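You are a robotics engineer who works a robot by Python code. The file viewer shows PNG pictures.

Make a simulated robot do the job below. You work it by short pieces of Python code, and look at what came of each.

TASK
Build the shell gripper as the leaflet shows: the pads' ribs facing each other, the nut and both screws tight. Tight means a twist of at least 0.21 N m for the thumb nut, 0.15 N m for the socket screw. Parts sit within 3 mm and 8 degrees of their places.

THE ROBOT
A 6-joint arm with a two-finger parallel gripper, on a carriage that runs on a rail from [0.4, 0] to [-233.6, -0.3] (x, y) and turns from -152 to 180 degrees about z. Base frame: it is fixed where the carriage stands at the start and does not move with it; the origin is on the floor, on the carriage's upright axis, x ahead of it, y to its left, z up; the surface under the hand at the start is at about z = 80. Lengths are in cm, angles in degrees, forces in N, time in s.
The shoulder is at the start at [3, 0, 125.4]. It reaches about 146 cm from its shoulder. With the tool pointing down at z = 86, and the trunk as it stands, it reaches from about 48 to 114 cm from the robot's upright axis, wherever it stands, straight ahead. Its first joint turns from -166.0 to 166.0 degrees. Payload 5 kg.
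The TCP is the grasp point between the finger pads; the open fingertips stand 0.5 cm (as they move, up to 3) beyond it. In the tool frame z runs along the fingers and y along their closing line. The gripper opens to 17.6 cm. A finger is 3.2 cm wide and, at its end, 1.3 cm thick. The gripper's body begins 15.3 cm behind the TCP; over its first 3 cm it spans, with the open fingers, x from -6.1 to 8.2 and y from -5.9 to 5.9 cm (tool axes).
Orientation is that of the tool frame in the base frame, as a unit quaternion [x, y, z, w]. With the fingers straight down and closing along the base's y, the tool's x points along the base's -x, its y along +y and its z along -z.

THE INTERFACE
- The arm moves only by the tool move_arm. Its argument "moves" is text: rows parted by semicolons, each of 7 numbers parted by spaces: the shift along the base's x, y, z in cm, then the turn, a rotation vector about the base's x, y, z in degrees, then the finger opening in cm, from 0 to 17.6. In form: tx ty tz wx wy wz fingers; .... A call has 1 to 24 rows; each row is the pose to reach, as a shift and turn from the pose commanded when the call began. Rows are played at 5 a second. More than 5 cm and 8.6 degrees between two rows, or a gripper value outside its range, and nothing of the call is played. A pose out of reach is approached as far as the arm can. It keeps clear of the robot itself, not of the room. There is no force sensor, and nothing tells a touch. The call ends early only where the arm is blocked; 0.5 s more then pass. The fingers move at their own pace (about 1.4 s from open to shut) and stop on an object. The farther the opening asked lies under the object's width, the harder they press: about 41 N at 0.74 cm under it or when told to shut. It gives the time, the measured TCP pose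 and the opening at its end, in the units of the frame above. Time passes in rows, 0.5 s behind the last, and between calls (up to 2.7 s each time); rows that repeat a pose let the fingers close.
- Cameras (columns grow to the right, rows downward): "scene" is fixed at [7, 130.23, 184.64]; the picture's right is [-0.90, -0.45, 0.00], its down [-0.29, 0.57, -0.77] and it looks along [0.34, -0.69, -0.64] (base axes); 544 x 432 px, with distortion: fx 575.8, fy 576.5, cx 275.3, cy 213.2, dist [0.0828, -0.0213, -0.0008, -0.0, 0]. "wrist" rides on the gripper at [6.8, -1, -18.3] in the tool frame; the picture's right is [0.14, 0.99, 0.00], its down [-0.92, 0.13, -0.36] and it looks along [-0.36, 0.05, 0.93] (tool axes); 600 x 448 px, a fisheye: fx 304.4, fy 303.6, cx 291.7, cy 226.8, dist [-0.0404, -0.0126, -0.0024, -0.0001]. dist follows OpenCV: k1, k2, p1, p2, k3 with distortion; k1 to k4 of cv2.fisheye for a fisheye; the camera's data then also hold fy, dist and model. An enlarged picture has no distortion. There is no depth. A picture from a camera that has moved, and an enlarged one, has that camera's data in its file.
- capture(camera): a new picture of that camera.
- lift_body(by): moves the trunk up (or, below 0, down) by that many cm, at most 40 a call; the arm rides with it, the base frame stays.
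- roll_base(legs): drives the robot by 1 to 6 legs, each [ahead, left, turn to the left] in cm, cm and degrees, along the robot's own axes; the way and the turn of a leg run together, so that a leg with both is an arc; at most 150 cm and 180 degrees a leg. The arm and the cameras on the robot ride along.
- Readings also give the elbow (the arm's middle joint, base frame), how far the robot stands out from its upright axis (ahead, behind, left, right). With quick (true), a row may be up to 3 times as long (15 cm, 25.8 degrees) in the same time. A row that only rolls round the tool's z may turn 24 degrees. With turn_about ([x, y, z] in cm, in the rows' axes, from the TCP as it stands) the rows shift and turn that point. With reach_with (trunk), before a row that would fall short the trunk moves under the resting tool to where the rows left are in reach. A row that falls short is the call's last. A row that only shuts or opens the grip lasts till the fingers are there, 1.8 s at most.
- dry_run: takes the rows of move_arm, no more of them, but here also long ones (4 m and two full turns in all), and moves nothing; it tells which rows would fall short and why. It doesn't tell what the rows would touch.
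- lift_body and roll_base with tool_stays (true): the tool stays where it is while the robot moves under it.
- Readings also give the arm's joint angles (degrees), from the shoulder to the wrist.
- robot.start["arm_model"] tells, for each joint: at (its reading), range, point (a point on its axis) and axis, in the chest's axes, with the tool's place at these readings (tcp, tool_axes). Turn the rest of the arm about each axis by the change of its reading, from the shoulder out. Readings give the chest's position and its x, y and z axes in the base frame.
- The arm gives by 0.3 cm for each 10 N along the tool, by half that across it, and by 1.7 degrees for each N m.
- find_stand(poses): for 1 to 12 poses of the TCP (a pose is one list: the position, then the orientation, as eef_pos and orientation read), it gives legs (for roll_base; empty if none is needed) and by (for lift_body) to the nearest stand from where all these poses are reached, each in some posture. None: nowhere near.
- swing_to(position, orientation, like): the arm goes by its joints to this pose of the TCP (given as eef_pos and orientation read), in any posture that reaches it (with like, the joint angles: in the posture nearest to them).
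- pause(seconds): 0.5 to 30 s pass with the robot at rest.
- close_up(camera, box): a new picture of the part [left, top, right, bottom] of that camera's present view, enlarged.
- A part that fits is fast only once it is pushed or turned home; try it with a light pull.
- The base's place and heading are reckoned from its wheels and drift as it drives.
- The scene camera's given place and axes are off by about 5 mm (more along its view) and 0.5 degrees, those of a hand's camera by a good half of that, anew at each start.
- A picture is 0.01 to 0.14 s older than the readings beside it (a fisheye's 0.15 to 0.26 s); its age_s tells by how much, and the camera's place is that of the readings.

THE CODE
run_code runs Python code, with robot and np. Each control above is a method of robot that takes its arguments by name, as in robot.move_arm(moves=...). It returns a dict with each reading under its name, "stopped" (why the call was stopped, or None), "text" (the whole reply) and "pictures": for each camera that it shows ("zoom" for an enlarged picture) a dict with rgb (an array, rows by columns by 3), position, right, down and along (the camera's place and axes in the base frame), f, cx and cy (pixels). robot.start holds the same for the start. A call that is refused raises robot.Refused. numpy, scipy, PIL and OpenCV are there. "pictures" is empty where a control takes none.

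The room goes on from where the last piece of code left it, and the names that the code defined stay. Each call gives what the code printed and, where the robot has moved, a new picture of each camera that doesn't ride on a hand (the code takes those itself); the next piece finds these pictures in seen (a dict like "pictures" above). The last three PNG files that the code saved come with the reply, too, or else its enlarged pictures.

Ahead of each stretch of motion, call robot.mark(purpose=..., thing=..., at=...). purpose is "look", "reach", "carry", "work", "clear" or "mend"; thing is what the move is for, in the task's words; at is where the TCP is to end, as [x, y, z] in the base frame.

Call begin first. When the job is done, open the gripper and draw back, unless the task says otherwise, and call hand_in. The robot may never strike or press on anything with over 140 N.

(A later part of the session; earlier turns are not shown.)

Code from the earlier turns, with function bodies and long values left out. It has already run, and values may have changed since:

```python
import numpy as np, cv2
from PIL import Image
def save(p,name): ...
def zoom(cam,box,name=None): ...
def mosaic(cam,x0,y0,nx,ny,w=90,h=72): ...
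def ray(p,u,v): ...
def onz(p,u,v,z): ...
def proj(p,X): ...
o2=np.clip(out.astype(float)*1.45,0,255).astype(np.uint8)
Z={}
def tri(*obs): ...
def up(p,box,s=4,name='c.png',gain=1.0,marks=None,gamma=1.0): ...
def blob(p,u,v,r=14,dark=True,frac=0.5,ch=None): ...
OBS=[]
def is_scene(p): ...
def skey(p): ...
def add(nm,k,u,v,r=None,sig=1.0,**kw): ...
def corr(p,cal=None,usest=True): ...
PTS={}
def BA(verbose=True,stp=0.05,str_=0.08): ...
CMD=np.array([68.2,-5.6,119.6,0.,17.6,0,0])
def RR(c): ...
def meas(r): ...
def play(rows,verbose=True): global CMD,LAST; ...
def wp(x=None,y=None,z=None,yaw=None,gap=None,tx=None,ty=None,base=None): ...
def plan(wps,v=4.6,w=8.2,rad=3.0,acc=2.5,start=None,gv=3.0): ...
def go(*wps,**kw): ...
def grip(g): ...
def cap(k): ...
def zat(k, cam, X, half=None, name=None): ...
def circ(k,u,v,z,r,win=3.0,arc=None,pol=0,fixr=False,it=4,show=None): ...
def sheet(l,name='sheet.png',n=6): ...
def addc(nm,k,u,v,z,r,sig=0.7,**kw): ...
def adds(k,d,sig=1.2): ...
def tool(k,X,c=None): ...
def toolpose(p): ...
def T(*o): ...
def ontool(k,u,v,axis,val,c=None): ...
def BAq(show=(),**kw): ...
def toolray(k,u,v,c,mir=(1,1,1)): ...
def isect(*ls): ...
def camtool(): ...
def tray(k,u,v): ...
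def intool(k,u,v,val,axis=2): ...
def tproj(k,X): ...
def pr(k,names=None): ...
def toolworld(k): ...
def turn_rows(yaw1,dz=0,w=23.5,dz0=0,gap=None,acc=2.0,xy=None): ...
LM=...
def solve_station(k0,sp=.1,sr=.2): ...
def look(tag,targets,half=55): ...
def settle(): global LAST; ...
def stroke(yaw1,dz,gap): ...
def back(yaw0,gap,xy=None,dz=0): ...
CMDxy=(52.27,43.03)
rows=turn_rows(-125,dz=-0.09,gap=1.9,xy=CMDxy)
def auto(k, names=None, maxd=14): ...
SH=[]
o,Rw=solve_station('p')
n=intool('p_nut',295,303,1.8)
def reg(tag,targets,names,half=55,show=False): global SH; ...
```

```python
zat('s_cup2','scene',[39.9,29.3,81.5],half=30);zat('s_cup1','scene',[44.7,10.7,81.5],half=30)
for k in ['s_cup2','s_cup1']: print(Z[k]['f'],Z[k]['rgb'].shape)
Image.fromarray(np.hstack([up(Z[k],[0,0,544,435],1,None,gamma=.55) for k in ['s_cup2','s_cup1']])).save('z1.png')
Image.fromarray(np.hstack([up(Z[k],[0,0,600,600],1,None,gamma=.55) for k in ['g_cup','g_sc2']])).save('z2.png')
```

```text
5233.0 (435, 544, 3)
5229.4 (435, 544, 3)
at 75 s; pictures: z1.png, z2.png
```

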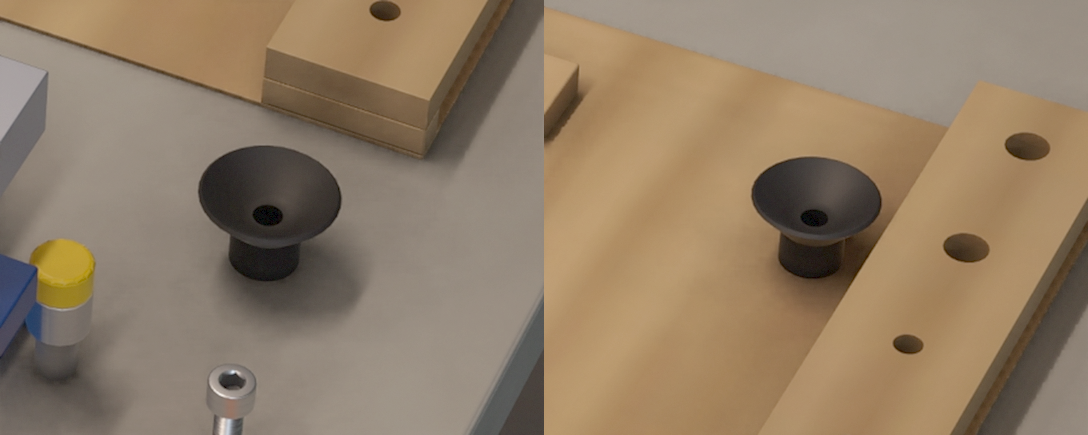

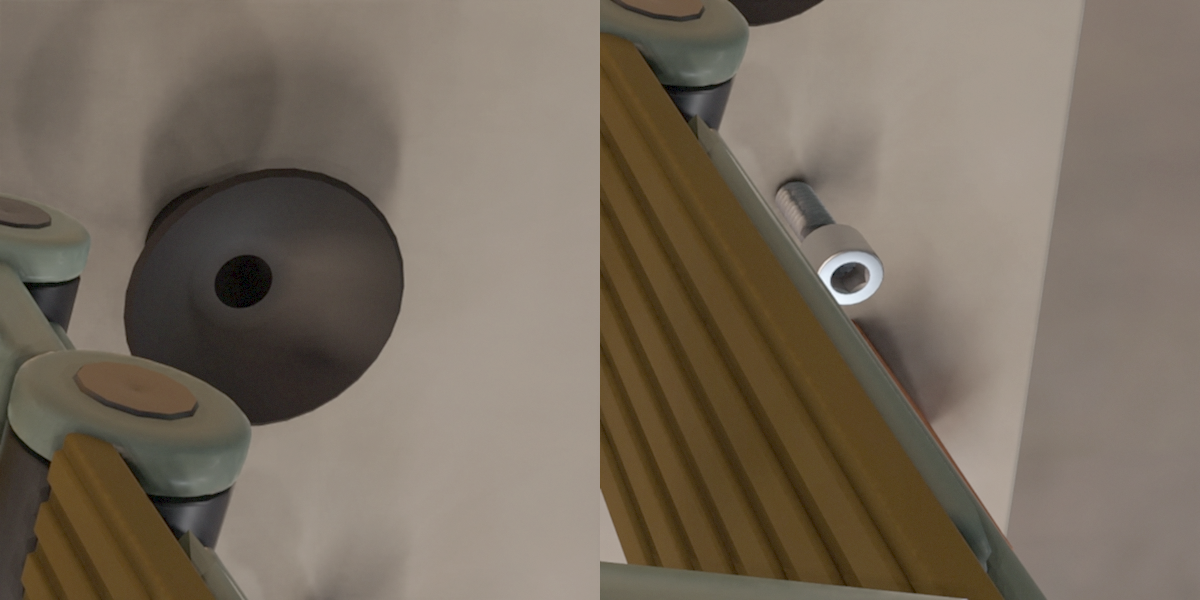

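```python
SH=[]
def multi(obs,z,r,**kw):
    cs=[];rs=[]
    for k,u,v in obs:
        cc,x=circ(k,u,v,z,r,show=SH,**kw);cs.append((k,*cc));rs.append(round(x[2],3))
    X,e=T(*cs);print(X,e,rs);return X
C2h=multi([('s_cup2',267,215),('g_cup',244,281),('a_A',375,202),('w2',296,236)],81.5,.42,pol=1)
C2r=multi([('s_cup2',270,194),('g_cup',267,293),('a_A',387,191),('w2',314,226)],82.4,2.0,pol=1,win=6)
C1h=multi([('s_cup1',270,218),('wboard',189,336)],81.7,.42,pol=1,win=2)
C1r=multi([('s_cup1',273,197),('wboard',193,331)],82.6,2.0,pol=1,win=4)
for z in (79.9,):
    print(circ('s_cup2',265,253,z,1.0,arc=(40,190),pol=1,win=5,show=SH))
sheet(SH)
print('posts',T(('r_s',76,115),('i_p',*proj(corr(Z['i_p']),[60.85,43.17,93.27])[0])))
save(Z['i_p'],'z1.png');print(proj(corr(Z['i_p']),[60.85,43.17,93.27]))
print('block edge',onz(corr(Z['s_cup1']),433,84,82.2),onz(corr(Z['s_cup2']),267,47,82.2))
```

```text
[39.944 29.341 81.435] [0.037, 0.022, 0.027, 0.011] [np.float64(0.415), np.float64(0.421), np.float64(0.416), np.float64(0.411)]
[39.923 29.308 82.206] [0.018, 0.069, 0.049, 0.042] [np.float64(1.983), np.float64(2.041), np.float64(1.972), np.float64(1.974)]
[44.667 10.761 81.654] [0.002, 0.002] [np.float64(0.414), np.float64(0.393)]
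[44.661 10.729 82.438] [0.018, 0.018] [np.float64(1.985), np.float64(1.981)]
(array([263.379, 255.842]), array([39.895, 29.38 ,  0.992]))
posts (array([60.839, 43.201, 93.446]), [0.012, 0.012])
[[256.385 326.77 ]]
block edge [42.291  2.881 82.2  ] [42.279 23.665 82.2  ]
at 75 s; pictures: sheet.png, z1.png
```

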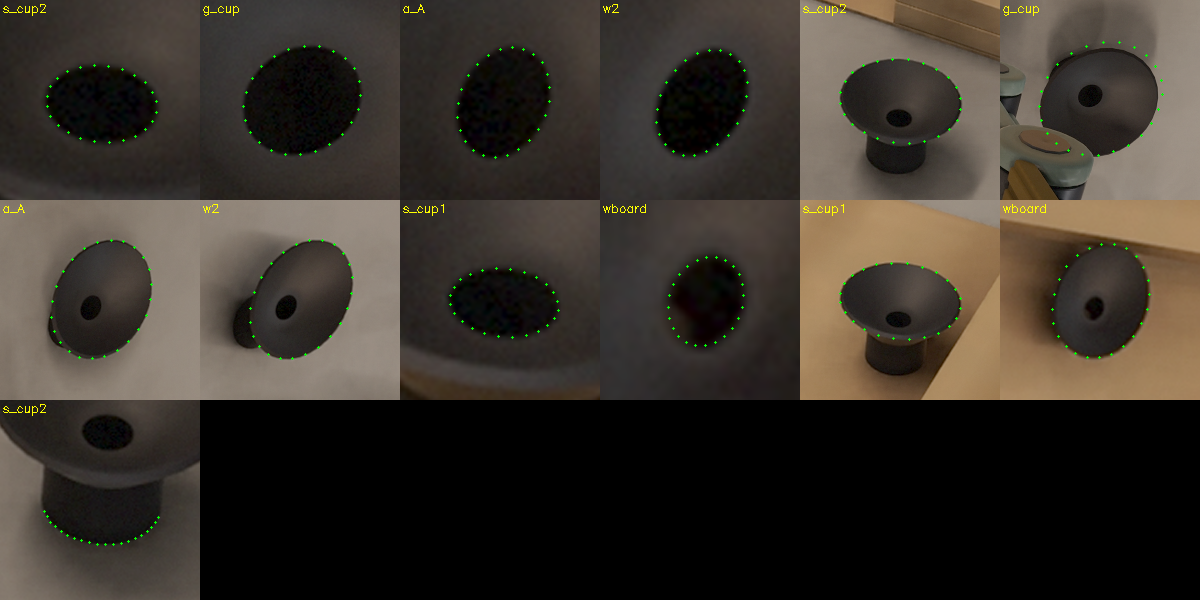

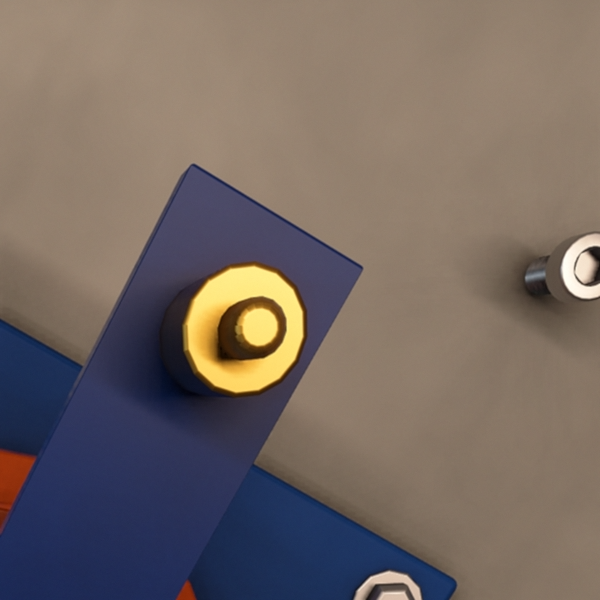

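```python
PP,e=T(('r_s',76,115.5),('i_p',260,325));print('post+',PP,e)
PM=onz(corr(Z['r_s']),470.8,253,PP[2]);print('post-',PM)
robot.mark(purpose='reach',thing='first suction cup',at=[39.93,29.33,84.2])
go(wp(z=99),wp(39.9,29.3,97,-95),wp(39.9,29.3,84.2,-95),rad=[3,3.5]);settle()
save(cap('u0'),'z1.png')
zat('u_cup','wrist',C2r,half=55,name='z2.png');zat('u_s','scene',C2r+[0,0,1],name='z3.png')
print(proj(corr(Z['u_cup']),[C2h,C2r]))
```

```text
post+ [60.882 43.153 93.364] [0.002, 0.002]
post- [43.831 43.185 93.364]
t 77.2 cmd [ 39.9  29.3  84.2 -95.    5.2] dpos [ 0.01 -0.07  0.07] drot [0.084 0.077 0.056] gap 5.2 j7 133.7 stop None
settled t 77.7 dpos [ 0.01 -0.08  0.07] drot [0.084 0.077 0.056] gap 5.2 j [-38.4, 49.2, 0.0, 142.4, -0.3, -11.6, 133.7]
[[299.334 285.058]
 [297.731 304.984]]
at 78 s; pictures: scene, z1.png, z2.png, z3.png
```

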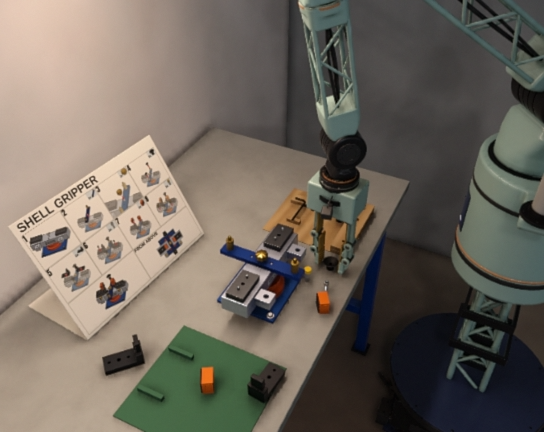

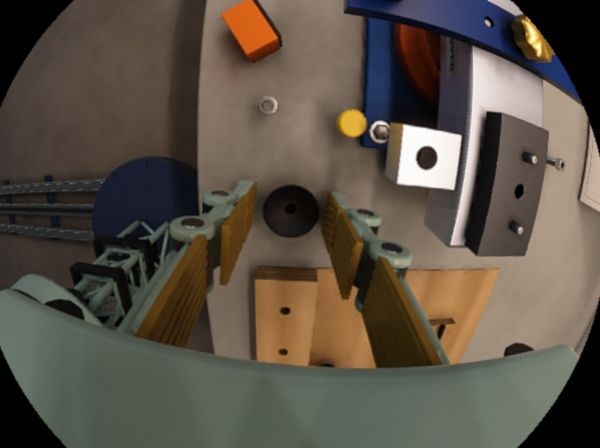

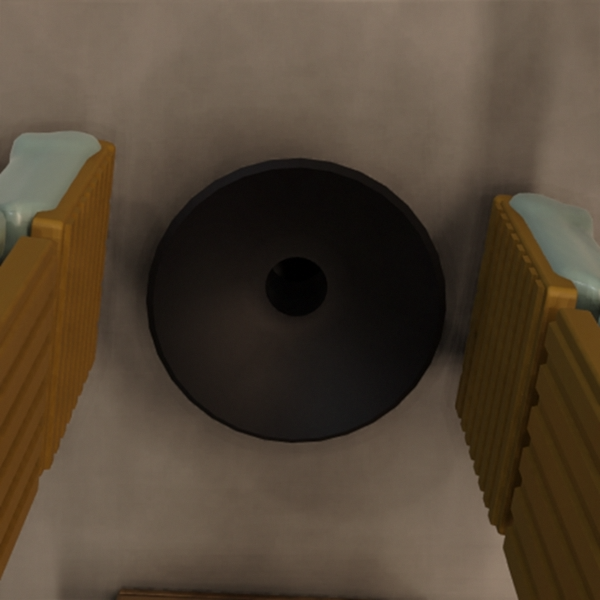

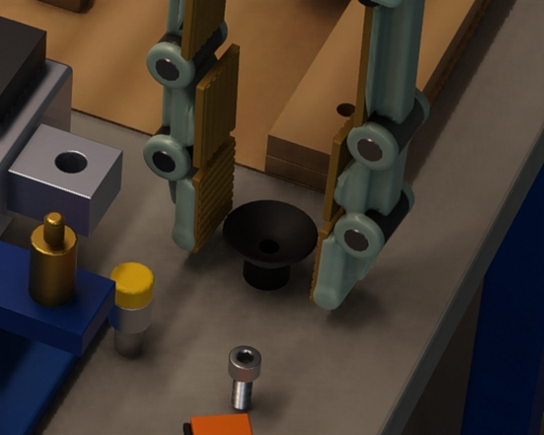

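```python
zat('u_sc2','wrist',[38,36.6,82.5],half=50);zat('u_plug','wrist',[43.4,35.7,83.9],half=50);zat('u_pad','wrist',[36.5,43,83.5],half=50);zat('u_port','wrist',PTS['portA'],half=50);zat('u_A','wrist',PTS['holeA'],half=50)
SH=[];auto('u_port',['portA']);auto('u_A',['holeA','pAo','pAi'])
addc('cup2h','u_cup',297,286,81.44,.415,pol=1);addc('cup2h','s_cup2',267,215,81.44,.415,pol=1);addc('cup2h','a_A',375,202,81.44,.415,pol=1);addc('cup2h','g_cup',244,281,81.44,.415,pol=1)
BAq(['stud','holeA','holeB','cup2h'],stp=.08,str_=.12)
o,Rw=toolworld('u0');print('hole in tool',Rw.T@(PTS['cup2h']-o))
grip(3.1)
robot.mark(purpose='carry',thing='first suction cup onto the near post',at=[43.83,43.17,96.4])
go(wp(z=100.3),wp(43.83,43.15,100.3,-70),wp(43.83,43.15,98.3,-70),rad=[4,1.5]);settle()
save(cap('v0'),'z1.png')
zat('v_cup','wrist',CMD[:3]-[0,0,2.3],half=55,name='z2.png');zat('v_s','scene',PM+[0,0,1],half=36,name='z3.png')
```

```text
cup2h u_cup [295.905 286.559] [39.897 29.319  0.427]
cup2h s_cup2 [267.337 214.971] [39.916 29.316  0.416]
cup2h a_A [374.823 201.537] [39.976 29.352  0.417]
cup2h g_cup [242.827 281.222] [39.963 29.353  0.423]
scene [ 0.414  0.361  0.405  0.487  0.406 -0.286] wrist [ 0.116  0.181 -0.212  0.018 -0.006  0.125]
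  u0 [ 0.025 -0.014 -0.112  0.001  0.028 -0.03 ] cam in cmd tool [  6.781  -0.859 -18.381] [-0.023 -0.079  0.157]
  d0 [-0.007  0.077 -0.022 -0.024  0.067 -0.208] cam in cmd tool [  6.632  -0.894 -18.521] [0.083 0.131 0.176]
  g0w [-0.013 -0.049  0.218  0.005  0.052  0.067] cam in cmd tool [  6.636  -0.974 -18.601] [-0.167  0.029 -0.043]
  p_nut [-0.021 -0.066 -0.087 -0.013 -0.025  0.098] cam in cmd tool [  6.857  -0.966 -18.421] [-0.229 -0.171 -0.649]
  q [ 0.051 -0.016  0.107  0.008 -0.029  0.156] cam in cmd tool [  6.85   -0.991 -18.446] [-0.25  -0.123 -0.749]
  k_nut [-0.099  0.031 -0.034  0.058  0.023 -0.047] cam in cmd tool [  6.828  -0.853 -18.364] [-0.021 -0.278  0.407]
  r [0.014 0.064 0.052 0.021 0.026 0.028] cam in cmd tool [  6.879  -0.871 -18.421] [-0.155 -0.174 -0.064]
  i0 [-0.013 -0.052  0.043 -0.045  0.061 -0.003] cam in cmd tool [  6.735  -0.731 -18.545] [ 0.273 -0.022  0.351]
  a0 [ 0.006  0.045 -0.086 -0.018 -0.004  0.037] cam in cmd tool [  6.851  -0.849 -18.507] [ 0.066 -0.164 -0.018]
  w1 [-0.05  -0.037 -0.037 -0.004 -0.154 -0.048] cam in cmd tool [  6.764  -0.829 -18.416] [-0.022 -0.132  0.167]
  b0 [ 0.063  0.016  0.04  -0.059  0.038 -0.092] cam in cmd tool [  6.651  -0.961 -18.382] [-0.308 -0.037  0.147]
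stud [52.355 43.109 90.778]
holeA [52.367 33.909 89.861]
holeB [52.354 52.342 89.864]
cup2h [39.932 29.345 81.465]
  big cB1 s_B [-2.456 -0.096]
  big cB2 i_B [-3.213  0.083]
hole in tool [0.011 0.106 2.61 ]
t 78.5 cmd [ 39.9  29.3  84.2 -95.    3.1] dpos [ 0.   -0.08  0.02] drot [0.084 0.077 0.056] gap 3.92 j7 133.7 stop None
t 81.0 cmd [ 43.83  43.15  98.3  -70.     3.1 ] dpos [-0.09  0.02 -0.08] drot [ 0.094 -0.066 -0.05 ] gap 3.92 j7 116.3 stop None
settled t 81.5 dpos [-0.09  0.01 -0.09] drot [ 0.066  0.094 -0.05 ] gap 3.92 j [-46.5, 35.9, 0.0, 127.6, 0.3, 16.4, 116.4]
at 81 s; pictures: scene, z1.png, z2.png, z3.png
```

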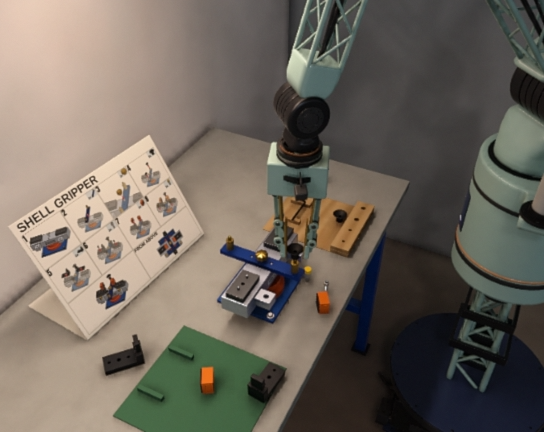

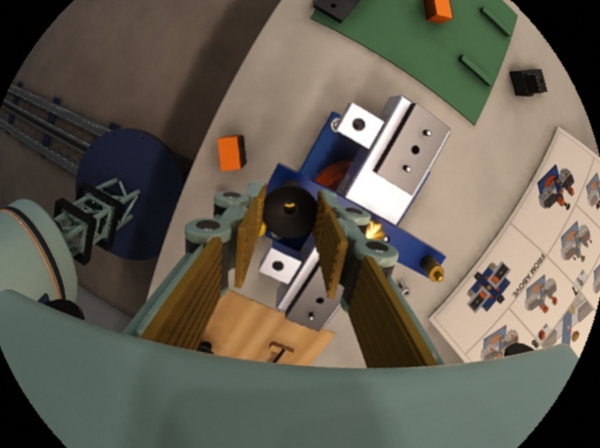

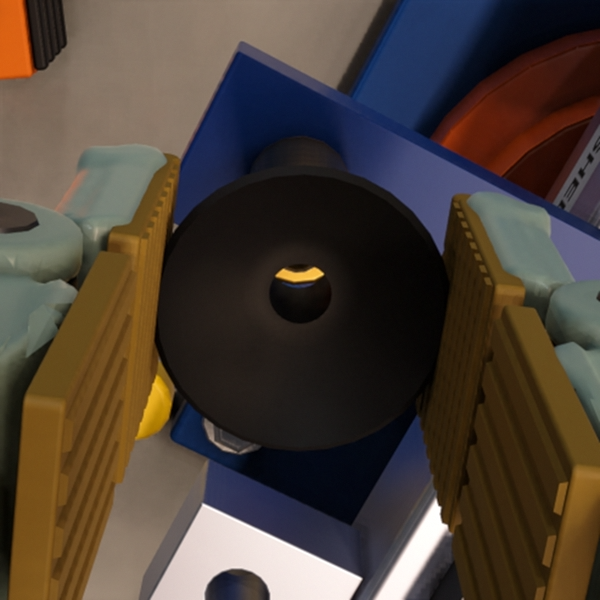

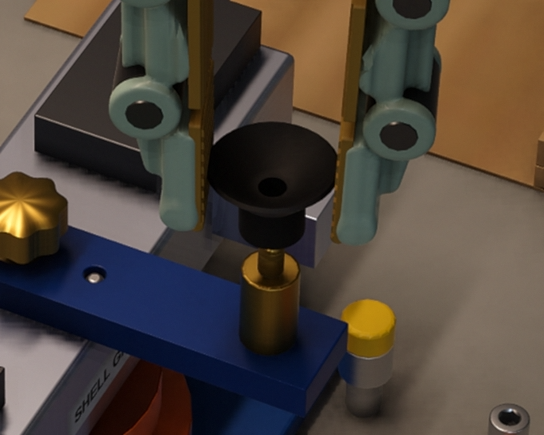

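```python
o,Rw=reg('v',[[50.5,52,89],[50.5,34,89],[60.85,43.15,93]],[['holeB','portB','pBo','pBi'],['portA','holeA','pAo'],[]],show=True)
SH=[]
H=multi([('v_cup',300,293),('v_s',272,187)],95.6,.415,pol=1)
Rr=multi([('v_cup',303,311),('v_s',273,164)],96.4,1.98,win=4)
cc,x=circ('v_s',271,233,H[2]-1.55,1.0,arc=(40,190),pol=1,win=4,show=SH,fixr=True);print('base',x)
cc,x=circ('v_s',271,270,92.17,1.0,win=4,show=SH,arc=(0,230));print('shoulder',x,cc)
print('hole in tool',Rw.T@(H-o));sheet(SH)
up(Z['v_s'],[220,200,320,360],6,'z1.png',gamma=.6,marks=proj(corr(Z['v_s']),[PM,PM-[0,0,1.2],PM-[0,0,4],H-[0,0,1.55]]));
```

```text
v_0 1232 {'bar1': (556.2, 485.5), 'holeB': (350.4, 372.6), 'portB': (90.3, 272.5), 'cB1': (320.8, 579.1), 'cB2': (159.9, 490.7), 'pBi': (310.0, 463.4), 'pBo': (429.9, 284.2), 'qB2': (66.9, 167.3)}
v_1 1518 {'boardc': (456.3, 524.1), 'holeA': (370.4, 338.7), 'portA': (155.6, 156.5), 'cA1': (365.0, 509.7), 'cA2': (192.1, 435.4), 'cA3': (373.0, 146.8), 'cA4': (557.4, 234.3), 'pAi': (423.8, 291.2), 'pAo': (327.3, 434.7), 'qA1': (58.6, 183.9), 'qA2': (122.4, 67.8), 'nut0': (88.3, 278.8)}
v_2 1085 {'pinP': (6.6, 107.4), 'post1': (269.4, 54.1)}
station [ 0.044 -0.007  0.002  0.049 -0.033  0.04 ] {'holeB': 0.4, 'portB': 0.2, 'pBi': 0.5, 'pBo': 0.9, 'holeA': 0.1, 'portA': 0.1, 'pAo': 0.6}
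tool [43.822 43.237 98.258] minus cmd [-0.008  0.087 -0.042] [ 0.032 -0.061 -0.12 ]
[43.838 43.247 95.717] [0.004, 0.004] [np.float64(0.428), np.float64(0.414)]
[43.835 43.252 96.559] [0.01, 0.01] [np.float64(2.005), np.float64(1.953)]
base [43.6  43.41  1.  ]
shoulder [43.859 43.117  0.842] [269.772 269.802]
hole in tool [0.003 0.015 2.54 ]
at 81 s; pictures: look.png, sheet.png, z1.png
```

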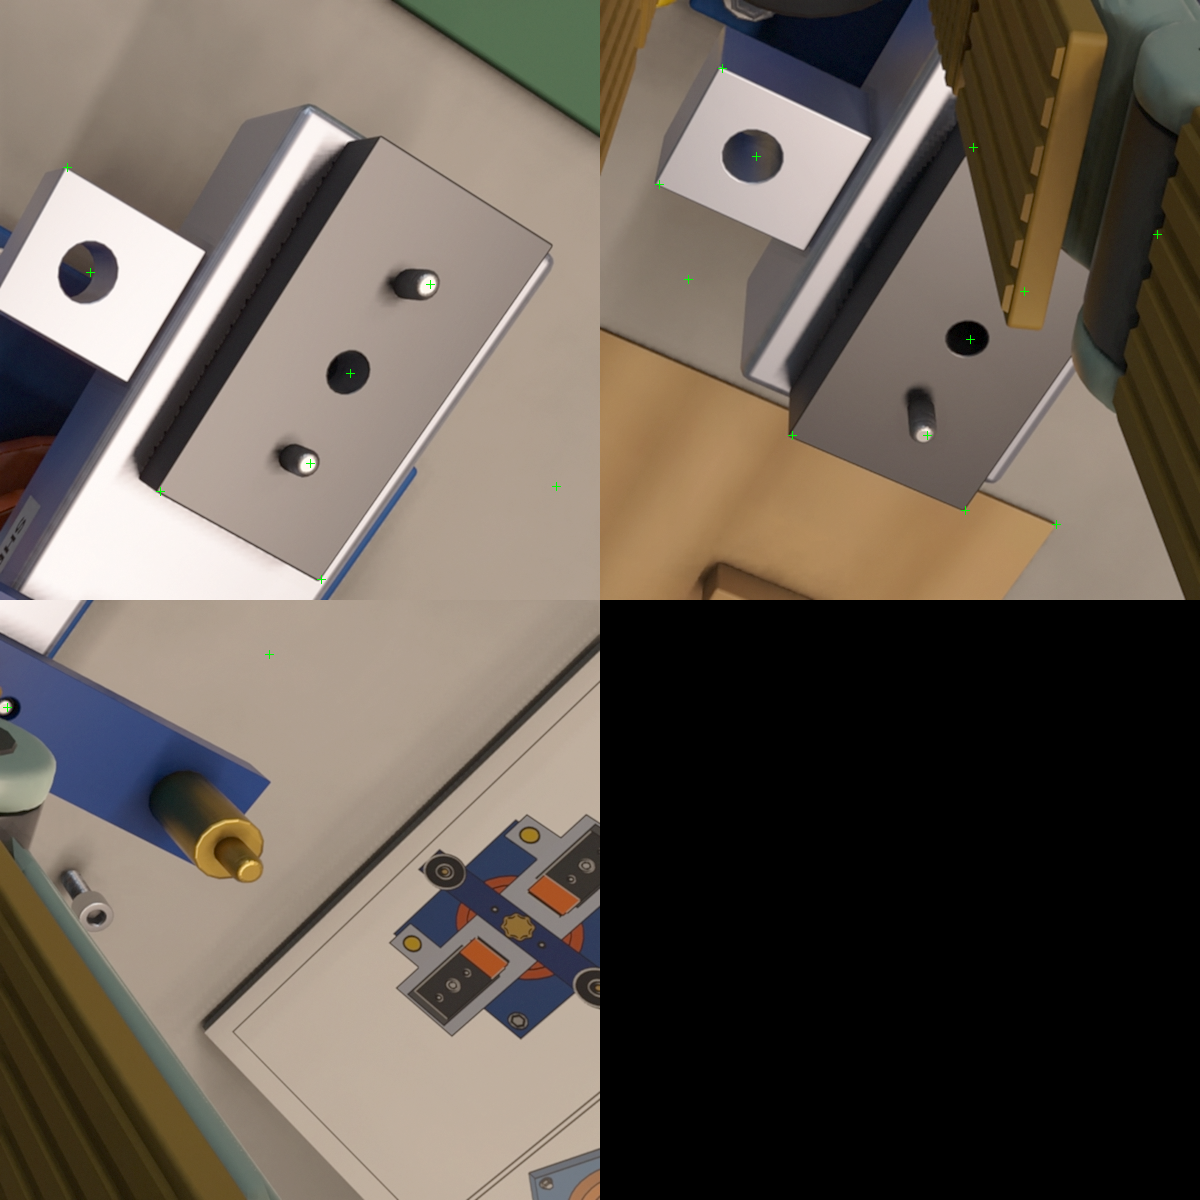

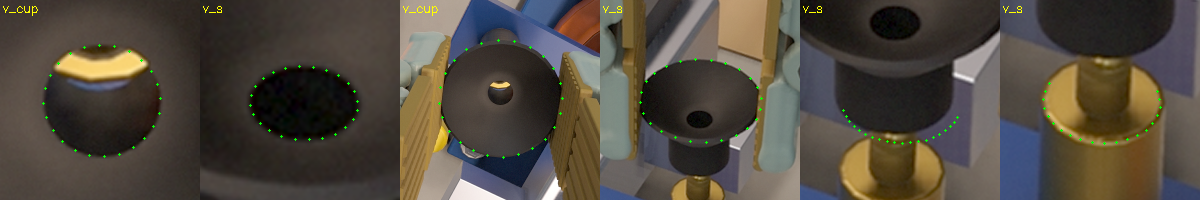

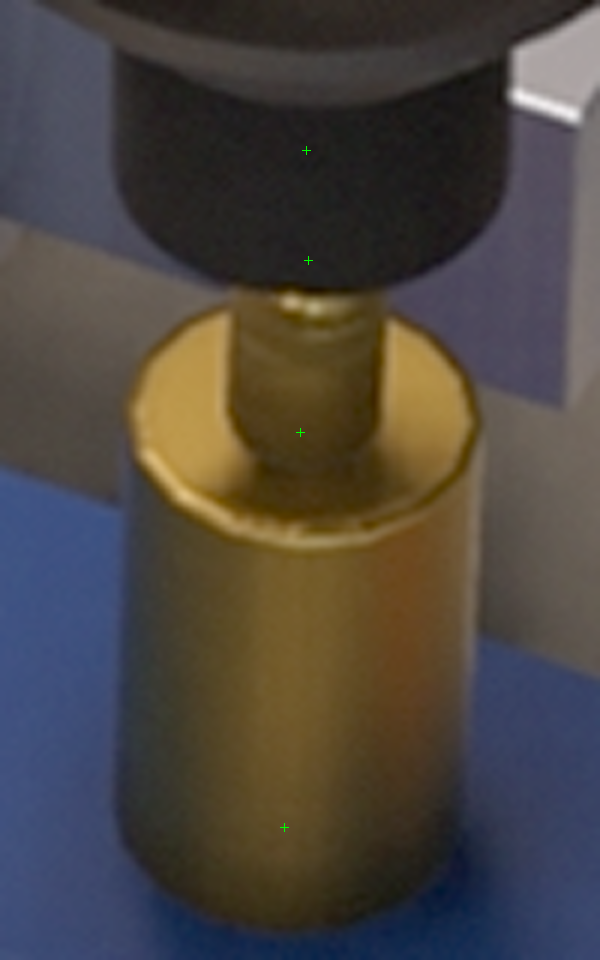

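```python
SH=[]
c=proj(corr(Z['v_cup']),[43.84,43.17,89.38])[0]
a,x=circ('v_cup',*c,89.38,.84,arc=(60,160),win=5,pol=1,fixr=True,show=SH);print(x)
c=proj(corr(Z['v_s']),[43.84,43.17,89.38])[0]
b,x=circ('v_s',*c,89.38,.84,arc=(40,190),win=4,fixr=True,show=SH);print(x)
print(T(('v_cup',*a),('v_s',*b)))
print('far post',T(('r_s',76,115.5),('i_p',260,325),('v_2',250,270)))
print('bar corner',T(('v_cup',241,48),('v_s',305,387)))
sheet(SH)
```

```text
[43.805 43.18   0.84 ]
[43.855 43.107  0.84 ]
(array([43.801, 43.208, 89.494]), [0.009, 0.009])
far post (array([60.848, 43.171, 93.375]), [0.024, 0.027, 0.049])
bar corner (array([41.827, 44.863, 89.677]), [0.023, 0.023])
at 81 s; pictures: sheet.png
```

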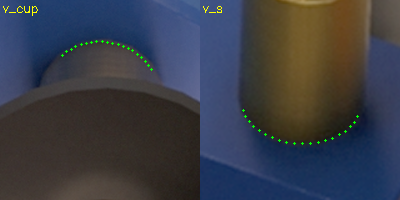

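```python
robot.mark(purpose='work',thing='first suction cup: press it onto the post',at=[43.82,43.1,96.3])
go(wp(43.815,43.09,97.8),wp(43.815,43.09,95.95),v=0.7,rad=.3);settle()
zat('x_cup','wrist',CMD[:3]-[0,0,2.3],half=55,name='z2.png');zat('x_s','scene',PM+[0,0,1],half=36,name='z3.png')
def cupz(k,xy,z0):
    c=proj(corr(Z[k]),[*xy,z0])[0];cc,x=circ(k,*c,z0,.415,pol=1,win=8,fixr=True,it=2);cc,x=circ(k,*cc,z0,.415,pol=1,show=SH)
    p=corr(Z[k]);d=ray(p,*cc);o=p['position'];t=np.dot(np.array(xy)-o[:2],d[:2])/np.dot(d[:2],d[:2]);return o+t*d
SH=[];print(cupz('x_s',(43.82,43.19),93.8))
```

```text
t 82.7 cmd [ 43.815  43.09   95.95  -70.      3.1  ] dpos [ 0.005 -0.1    0.59 ] drot [ 0.15  -0.385 -0.209] gap 3.92 j7 117.4 stop None
settled t 83.2 dpos [ 0.015 -0.1    0.59 ] drot [ 0.122 -0.225 -0.05 ] gap 3.92 j [-46.5, 37.5, 0.0, 128.0, 0.0, 14.2, 116.6]
[43.829 43.194 94.028]
at 83 s; pictures: scene, z2.png, z3.png
```

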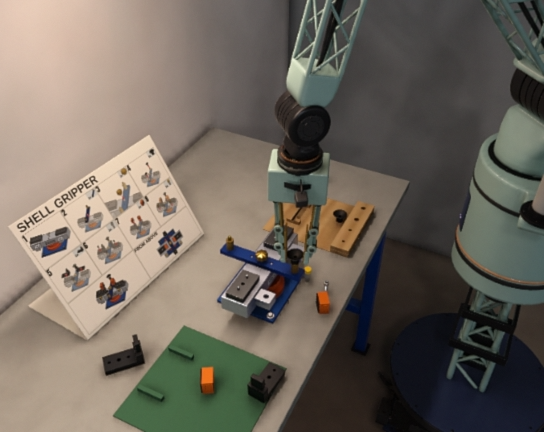

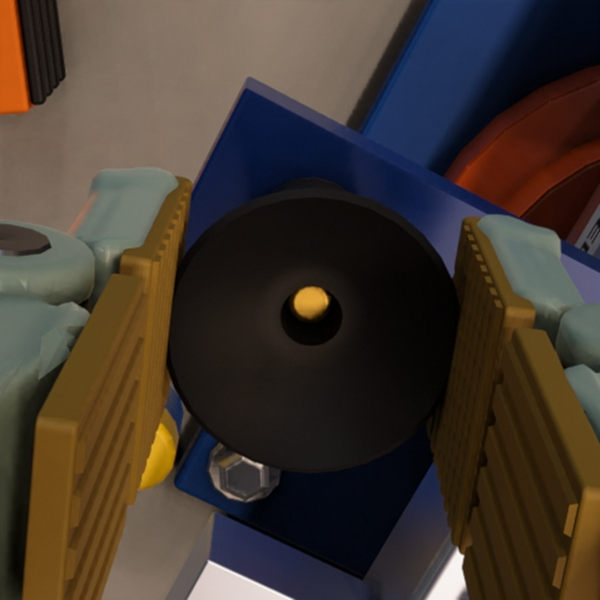

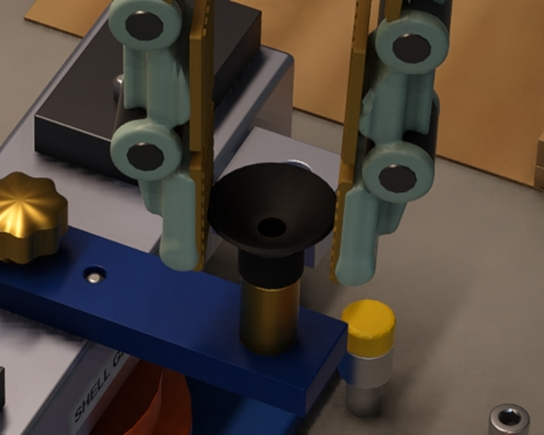

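```python
go(wp(z=95.45),v=0.3);settle()
zat('y_cup','wrist',CMD[:3]-[0,0,2.3],half=55,name='z2.png');zat('y_s','scene',PM+[0,0,1],half=36)
print(cupz('y_s',(43.82,43.19),93.85))
Image.fromarray(np.hstack([up(Z[k],[220,200,320,360],5,None,gamma=.6) for k in ['v_s','x_s','y_s']])).save('z1.png')
```

```text
t 84.3 cmd [ 43.815  43.09   95.45  -70.      3.1  ] dpos [ 0.015 -0.11   1.08 ] drot [ 0.535 -0.235 -0.05 ] gap 3.92 j7 115.9 stop None
settled t 84.8 dpos [ 0.005 -0.1    1.08 ] drot [ 0.216 -0.291 -0.05 ] gap 3.92 j [-46.5, 37.5, 0.0, 128.0, -0.3, 14.2, 116.9]
[43.827 43.193 94.021]
at 85 s; pictures: scene, z2.png, z1.png
```

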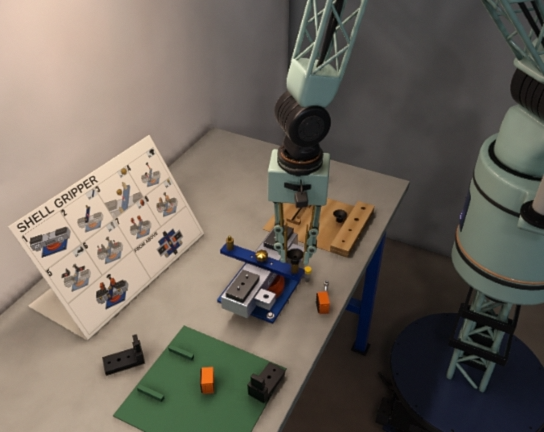

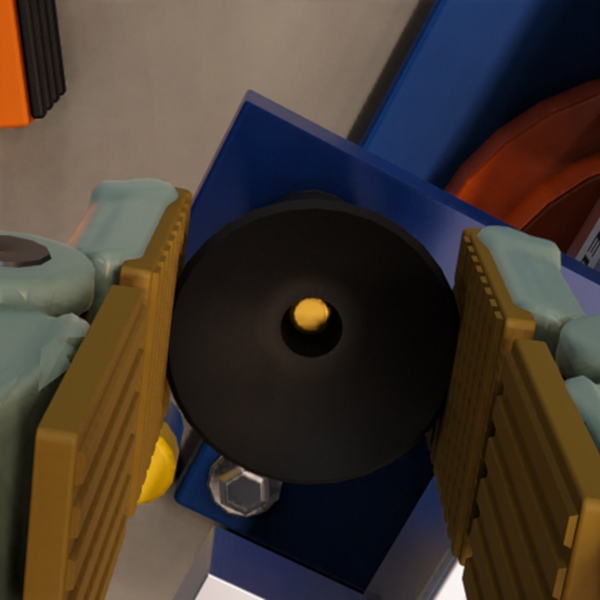

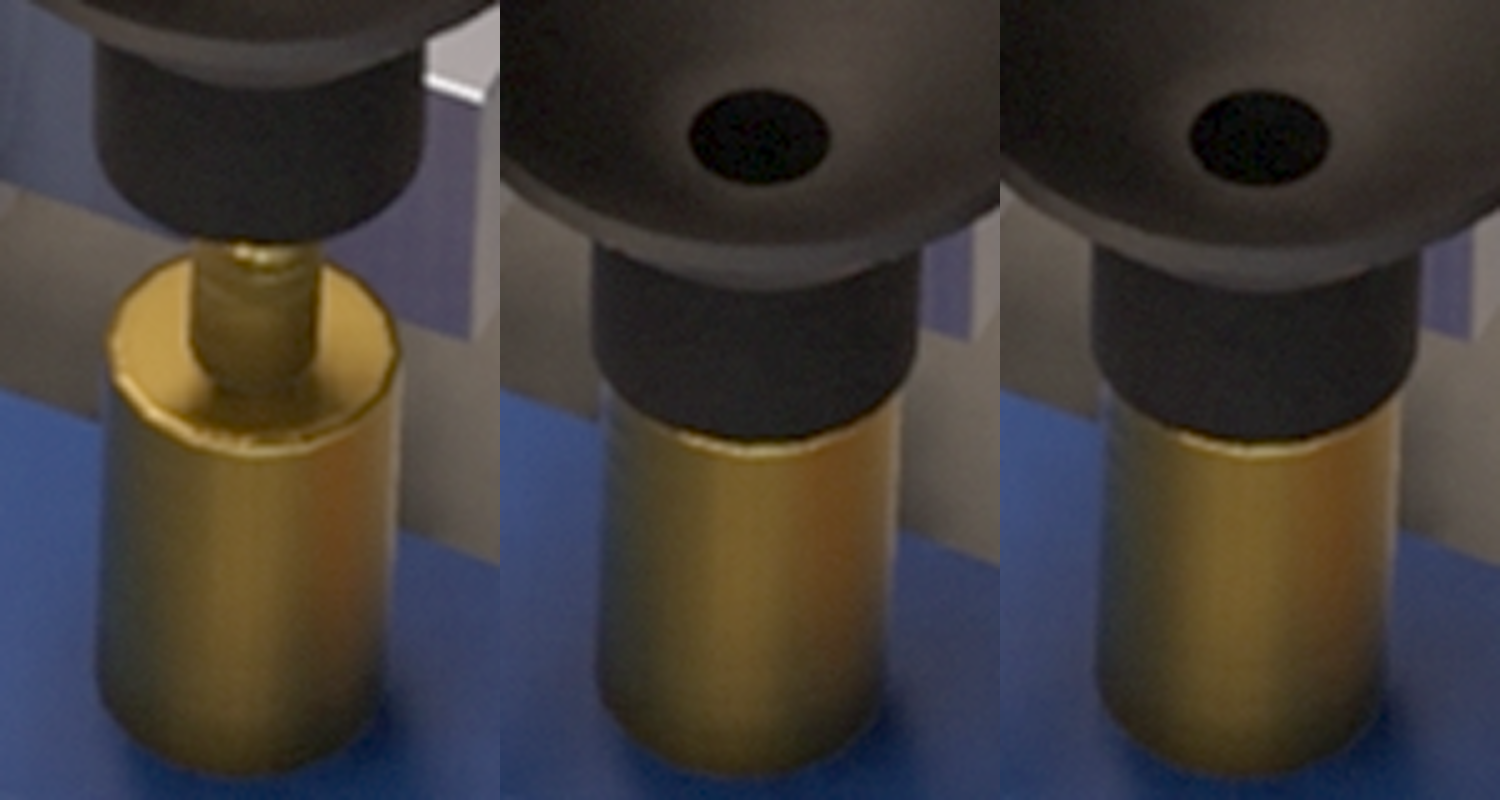

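```python
go(wp(z=96.78),v=0.6);settle()
zat('z_s','scene',PM+[0,0,1],half=36)
print(cupz('z_s',(43.82,43.19),94.1))
Image.fromarray(np.hstack([up(Z[k],[220,200,320,360],5,None,gamma=.6) for k in ['v_s','y_s','z_s']])).save('z1.png')
```

```text
t 86.1 cmd [ 43.815  43.09   96.78  -70.      3.1  ] dpos [-0.035  0.01   0.   ] drot [ 0.    0.   -0.05] gap 3.92 j7 117.1 stop None
settled t 86.6 dpos [-0.015  0.02   0.   ] drot [ 0.066  0.094 -0.05 ] gap 3.92 j [-46.5, 37.3, 0.0, 127.9, 0.3, 14.8, 116.3]
[43.829 43.194 94.252]
at 87 s; pictures: scene, z1.png
```

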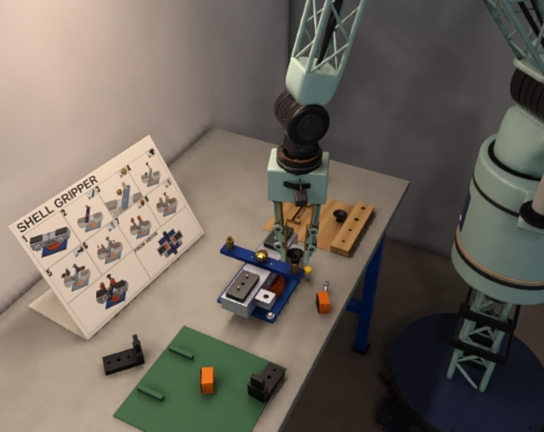

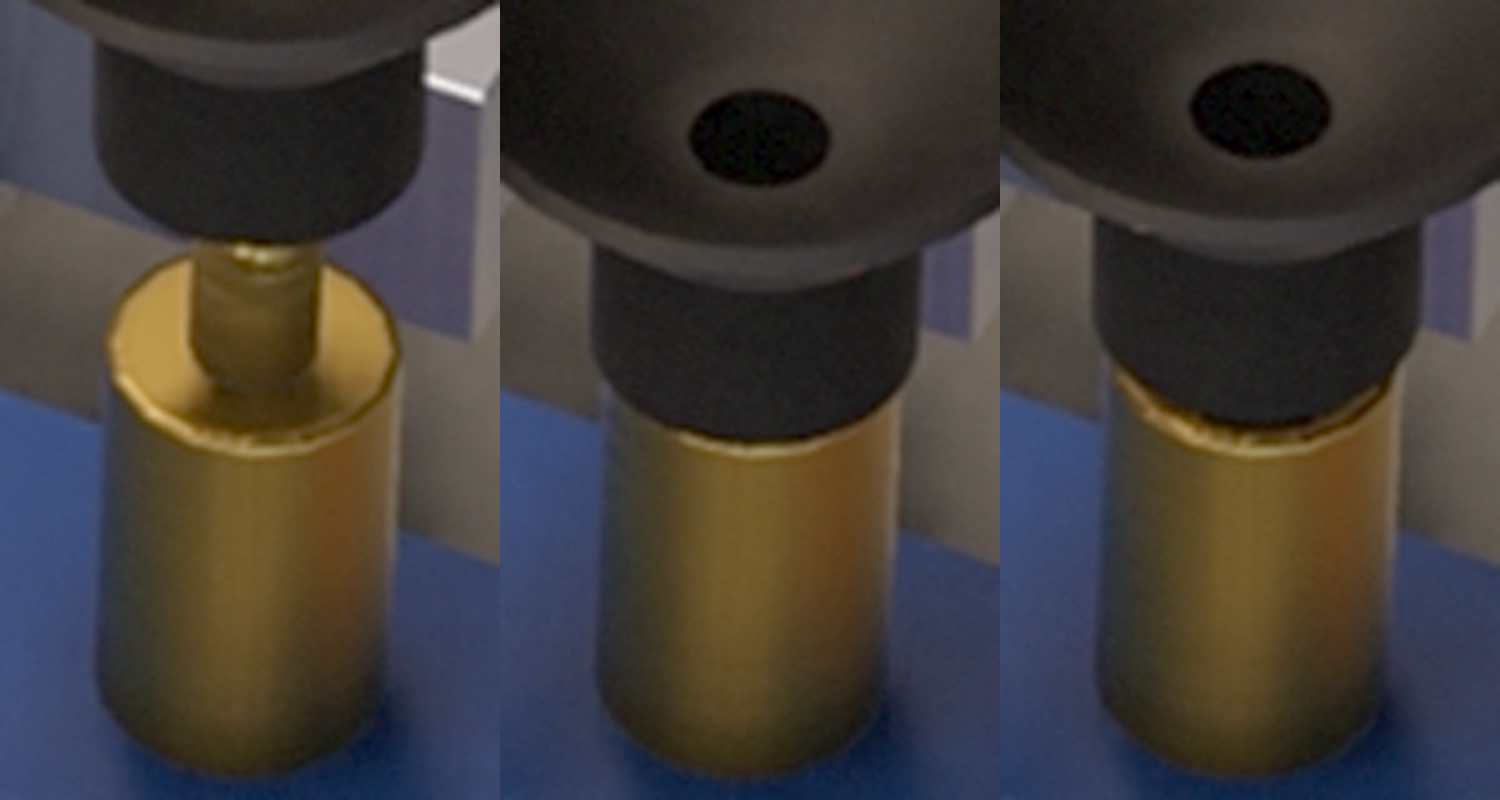

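```python
def ring(c,r,a0=0,a1=360,n=40):
    t=np.radians(np.linspace(a0,a1,n));return np.stack([c[0]+r*np.cos(t),c[1]+r*np.sin(t),c[2]+0*t],1)
SH=[]
# far post: shoulder and tip, from three views
sh=multi([('i_p',245,329),('v_2',229,248),('r_s',77,133)],92.2,.8,win=3)
tp=multi([('i_p',260,325),('v_2',250,270)],93.37,.22,win=2.5)
# foot of the cup in the hover picture (free silhouette)
for r_ in (.85,.9,.95):
    c=proj(corr(Z['v_s']),[43.84,43.25,94.15])[0];cc,x=circ('v_s',*c,94.15,r_,arc=(30,200),win=2.5,pol=1,fixr=True,show=SH)
    p=corr(Z['v_s']);d=ray(p,*cc);o=p['position'];t=np.dot(H[:2]-o[:2],d[:2])/np.dot(d[:2],d[:2]);print(r_,'foot below hole top',H[2]-(o+t*d)[2])
p=corr(Z['v_s']);d=ray(p,269.8,269.8);o=p['position'];t=np.dot(np.array([43.828,43.194])-o[:2],d[:2])/np.dot(d[:2],d[:2]);print('near shoulder',o+t*d)
sheet(SH,n=4)
zat('z_s2','scene',PM+[0,0,0],half=20);up(Z['z_s2'],[150,120,400,400],3,'z1.png',gamma=.5)
Image.fromarray(np.hstack([cv2.resize(o2[150+130:150+380,1150+820:1150+1020],None,fx=4,fy=4,interpolation=cv2.INTER_CUBIC),cv2.resize(o2[1100+200:1100+450,450:650],None,fx=4,fy=4,interpolation=cv2.INTER_CUBIC)])).save('z2.png')
```

```text
[60.862 43.165 92.276] [0.033, 0.01, 0.024] [np.float64(0.832), np.float64(0.885), np.float64(0.896)]
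[60.838 43.162 93.395] [0.021, 0.021] [np.float64(0.239), np.float64(0.303)]
0.85 foot below hole top 1.508986723627629
0.9 foot below hole top 1.6868210931930463
0.95 foot below hole top 1.6547063727483646
near shoulder [43.825 43.193 92.251]
at 87 s; pictures: sheet.png, z1.png, z2.png
```

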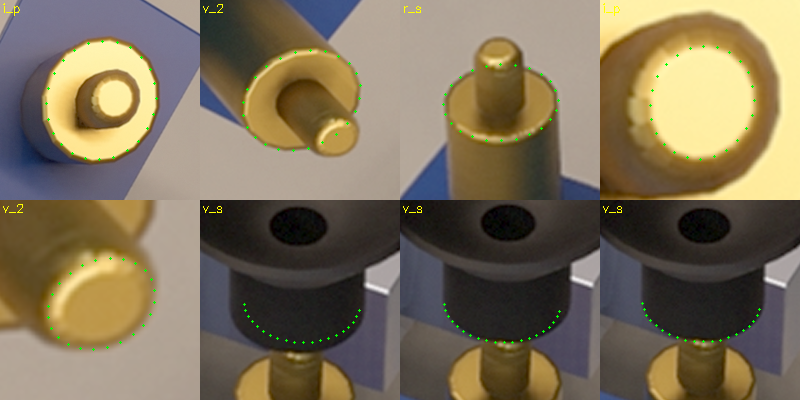

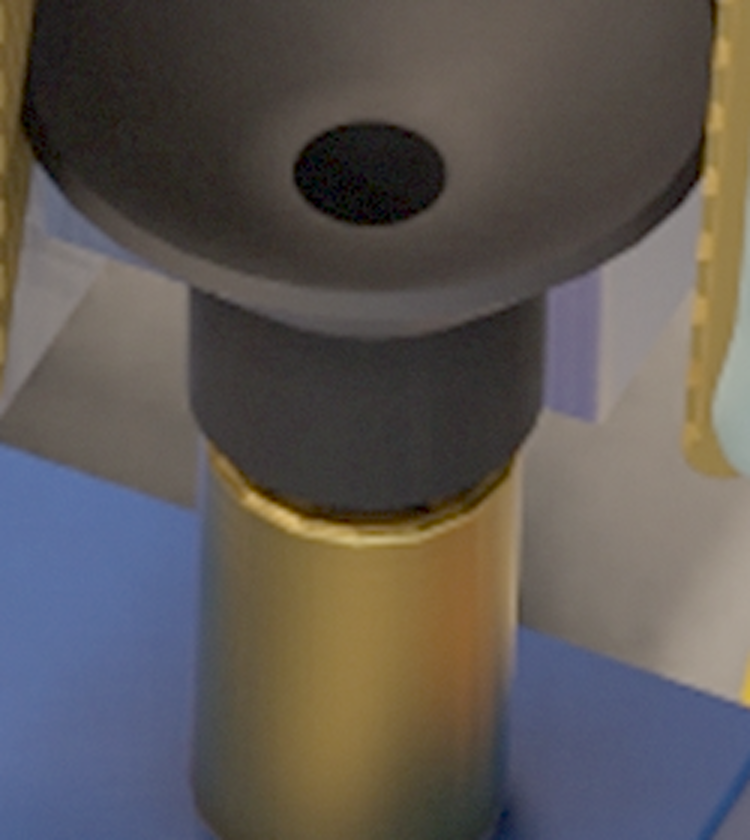

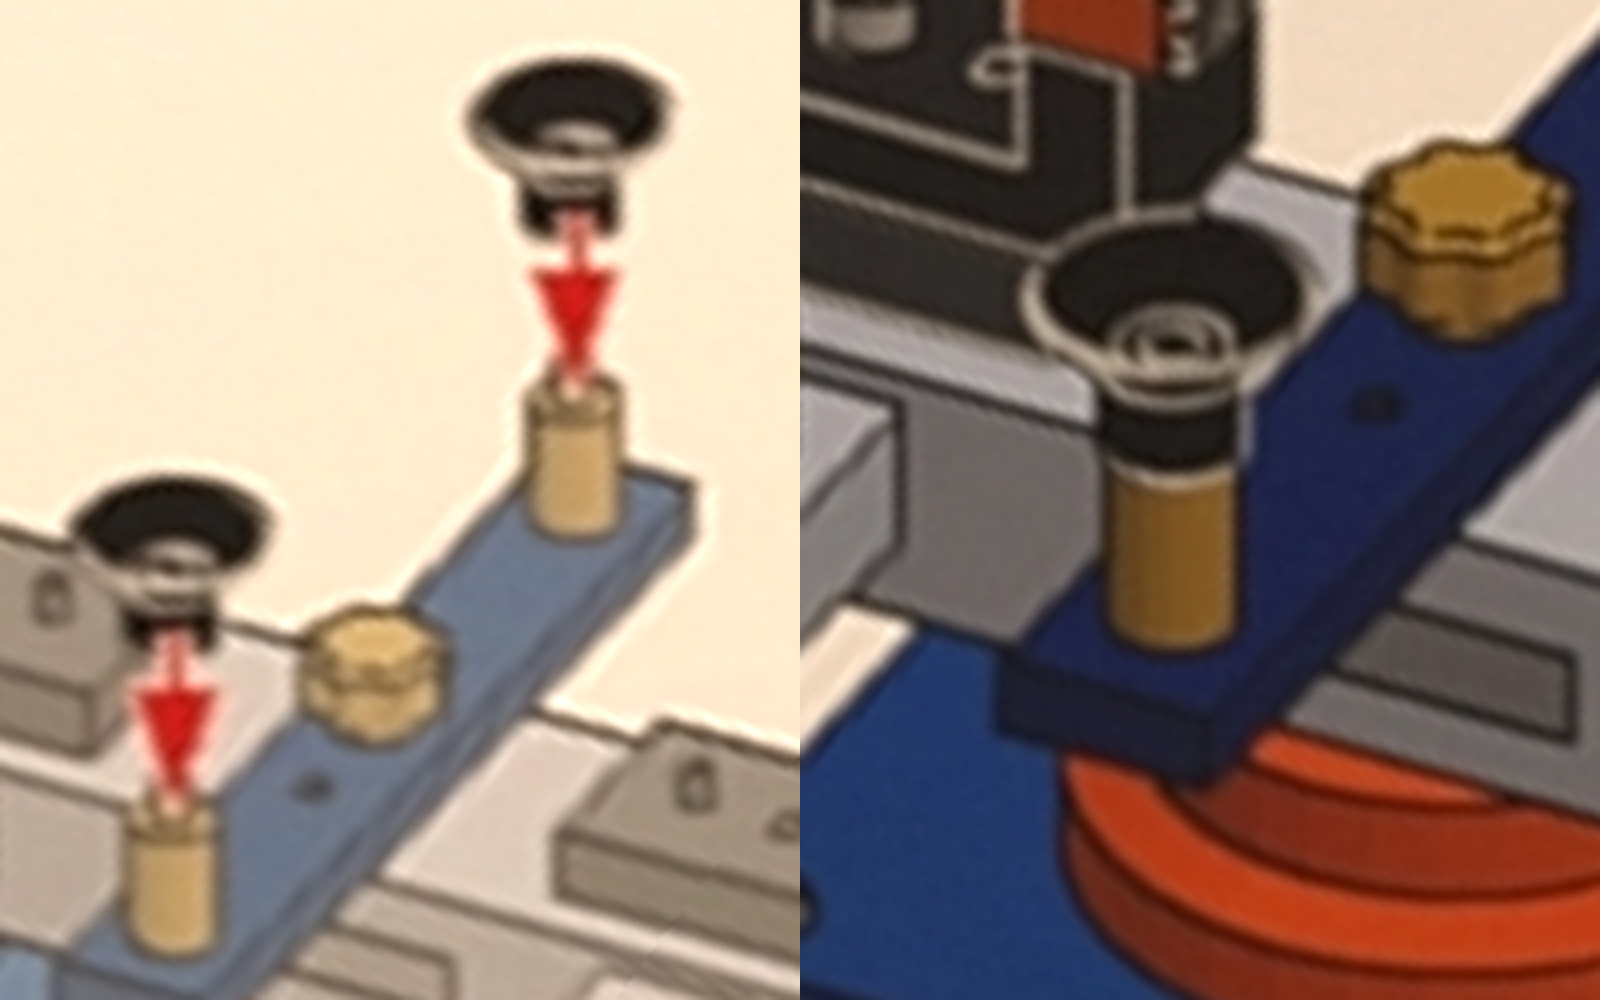

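```python
go(wp(z=94.8),v=0.5);settle()
zat('aa_s','scene',PM+[0,0,1],half=36)
print(cupz('aa_s',(43.82,43.19),93.95))
Image.fromarray(np.hstack([up(Z[k],[200,150,340,380],4,None,gamma=.6) for k in ['y_s','aa_s']])).save('z1.png')
```

```text
t 88.0 cmd [ 43.815  43.09   94.8   -70.      3.1  ] dpos [0.035 0.09  1.61 ] drot [ 0.347 -0.103 -0.209] gap 3.92 j7 116.0 stop None
settled t 88.5 dpos [0.035 0.1   1.6  ] drot [ 0.441 -0.169 -0.05 ] gap 3.92 j [-46.4, 37.6, 0.0, 127.9, 0.7, 14.2, 116.0]
[43.847 43.202 93.979]
at 89 s; pictures: scene, z1.png
```

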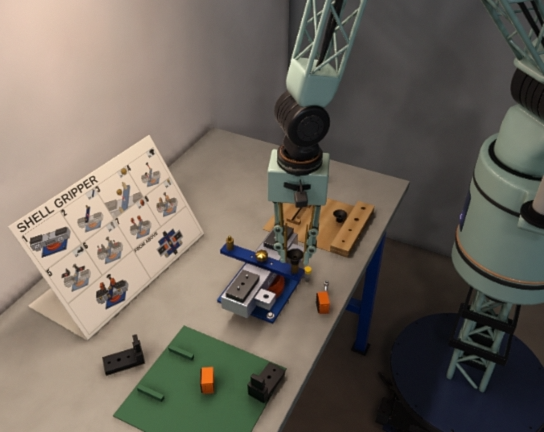

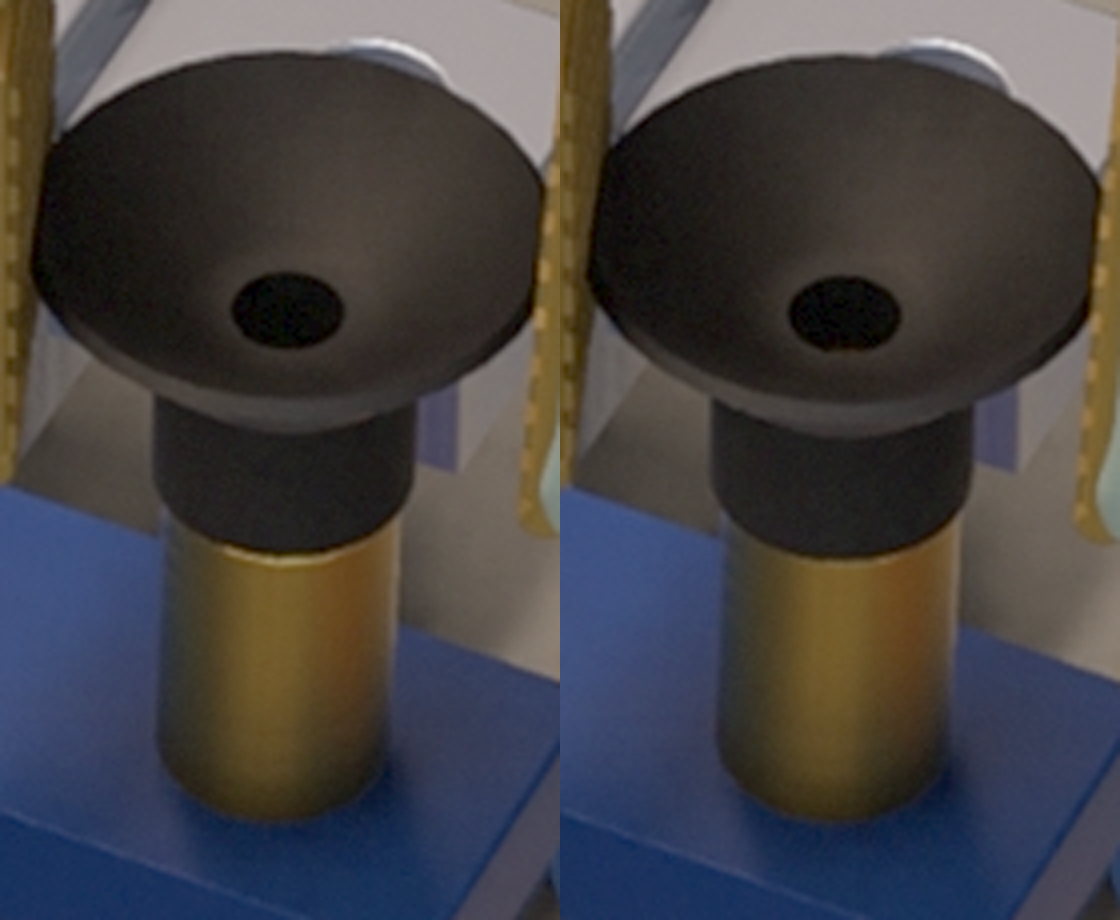

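```python
go(wp(z=96.7),v=0.7);settle()
zat('ab_s','scene',PM+[0,0,1],half=36)
print(cupz('ab_s',(43.82,43.19),94.1))
Image.fromarray(np.hstack([up(Z[k],[200,150,340,380],4,None,gamma=.6) for k in ['aa_s','ab_s']])).save('z1.png')
```

```text
t 90.0 cmd [ 43.815  43.09   96.7   -70.      3.1  ] dpos [ 0.035 -0.03  -0.09 ] drot [ 0.16   0.028 -0.209] gap 3.92 j7 116.3 stop None
settled t 90.5 dpos [ 0.035 -0.02  -0.1  ] drot [ 0.16   0.028 -0.209] gap 3.92 j [-46.5, 37.4, 0.0, 127.9, 0.3, 14.7, 116.3]
[43.819 43.19  94.146]
at 90 s; pictures: scene, z1.png
```

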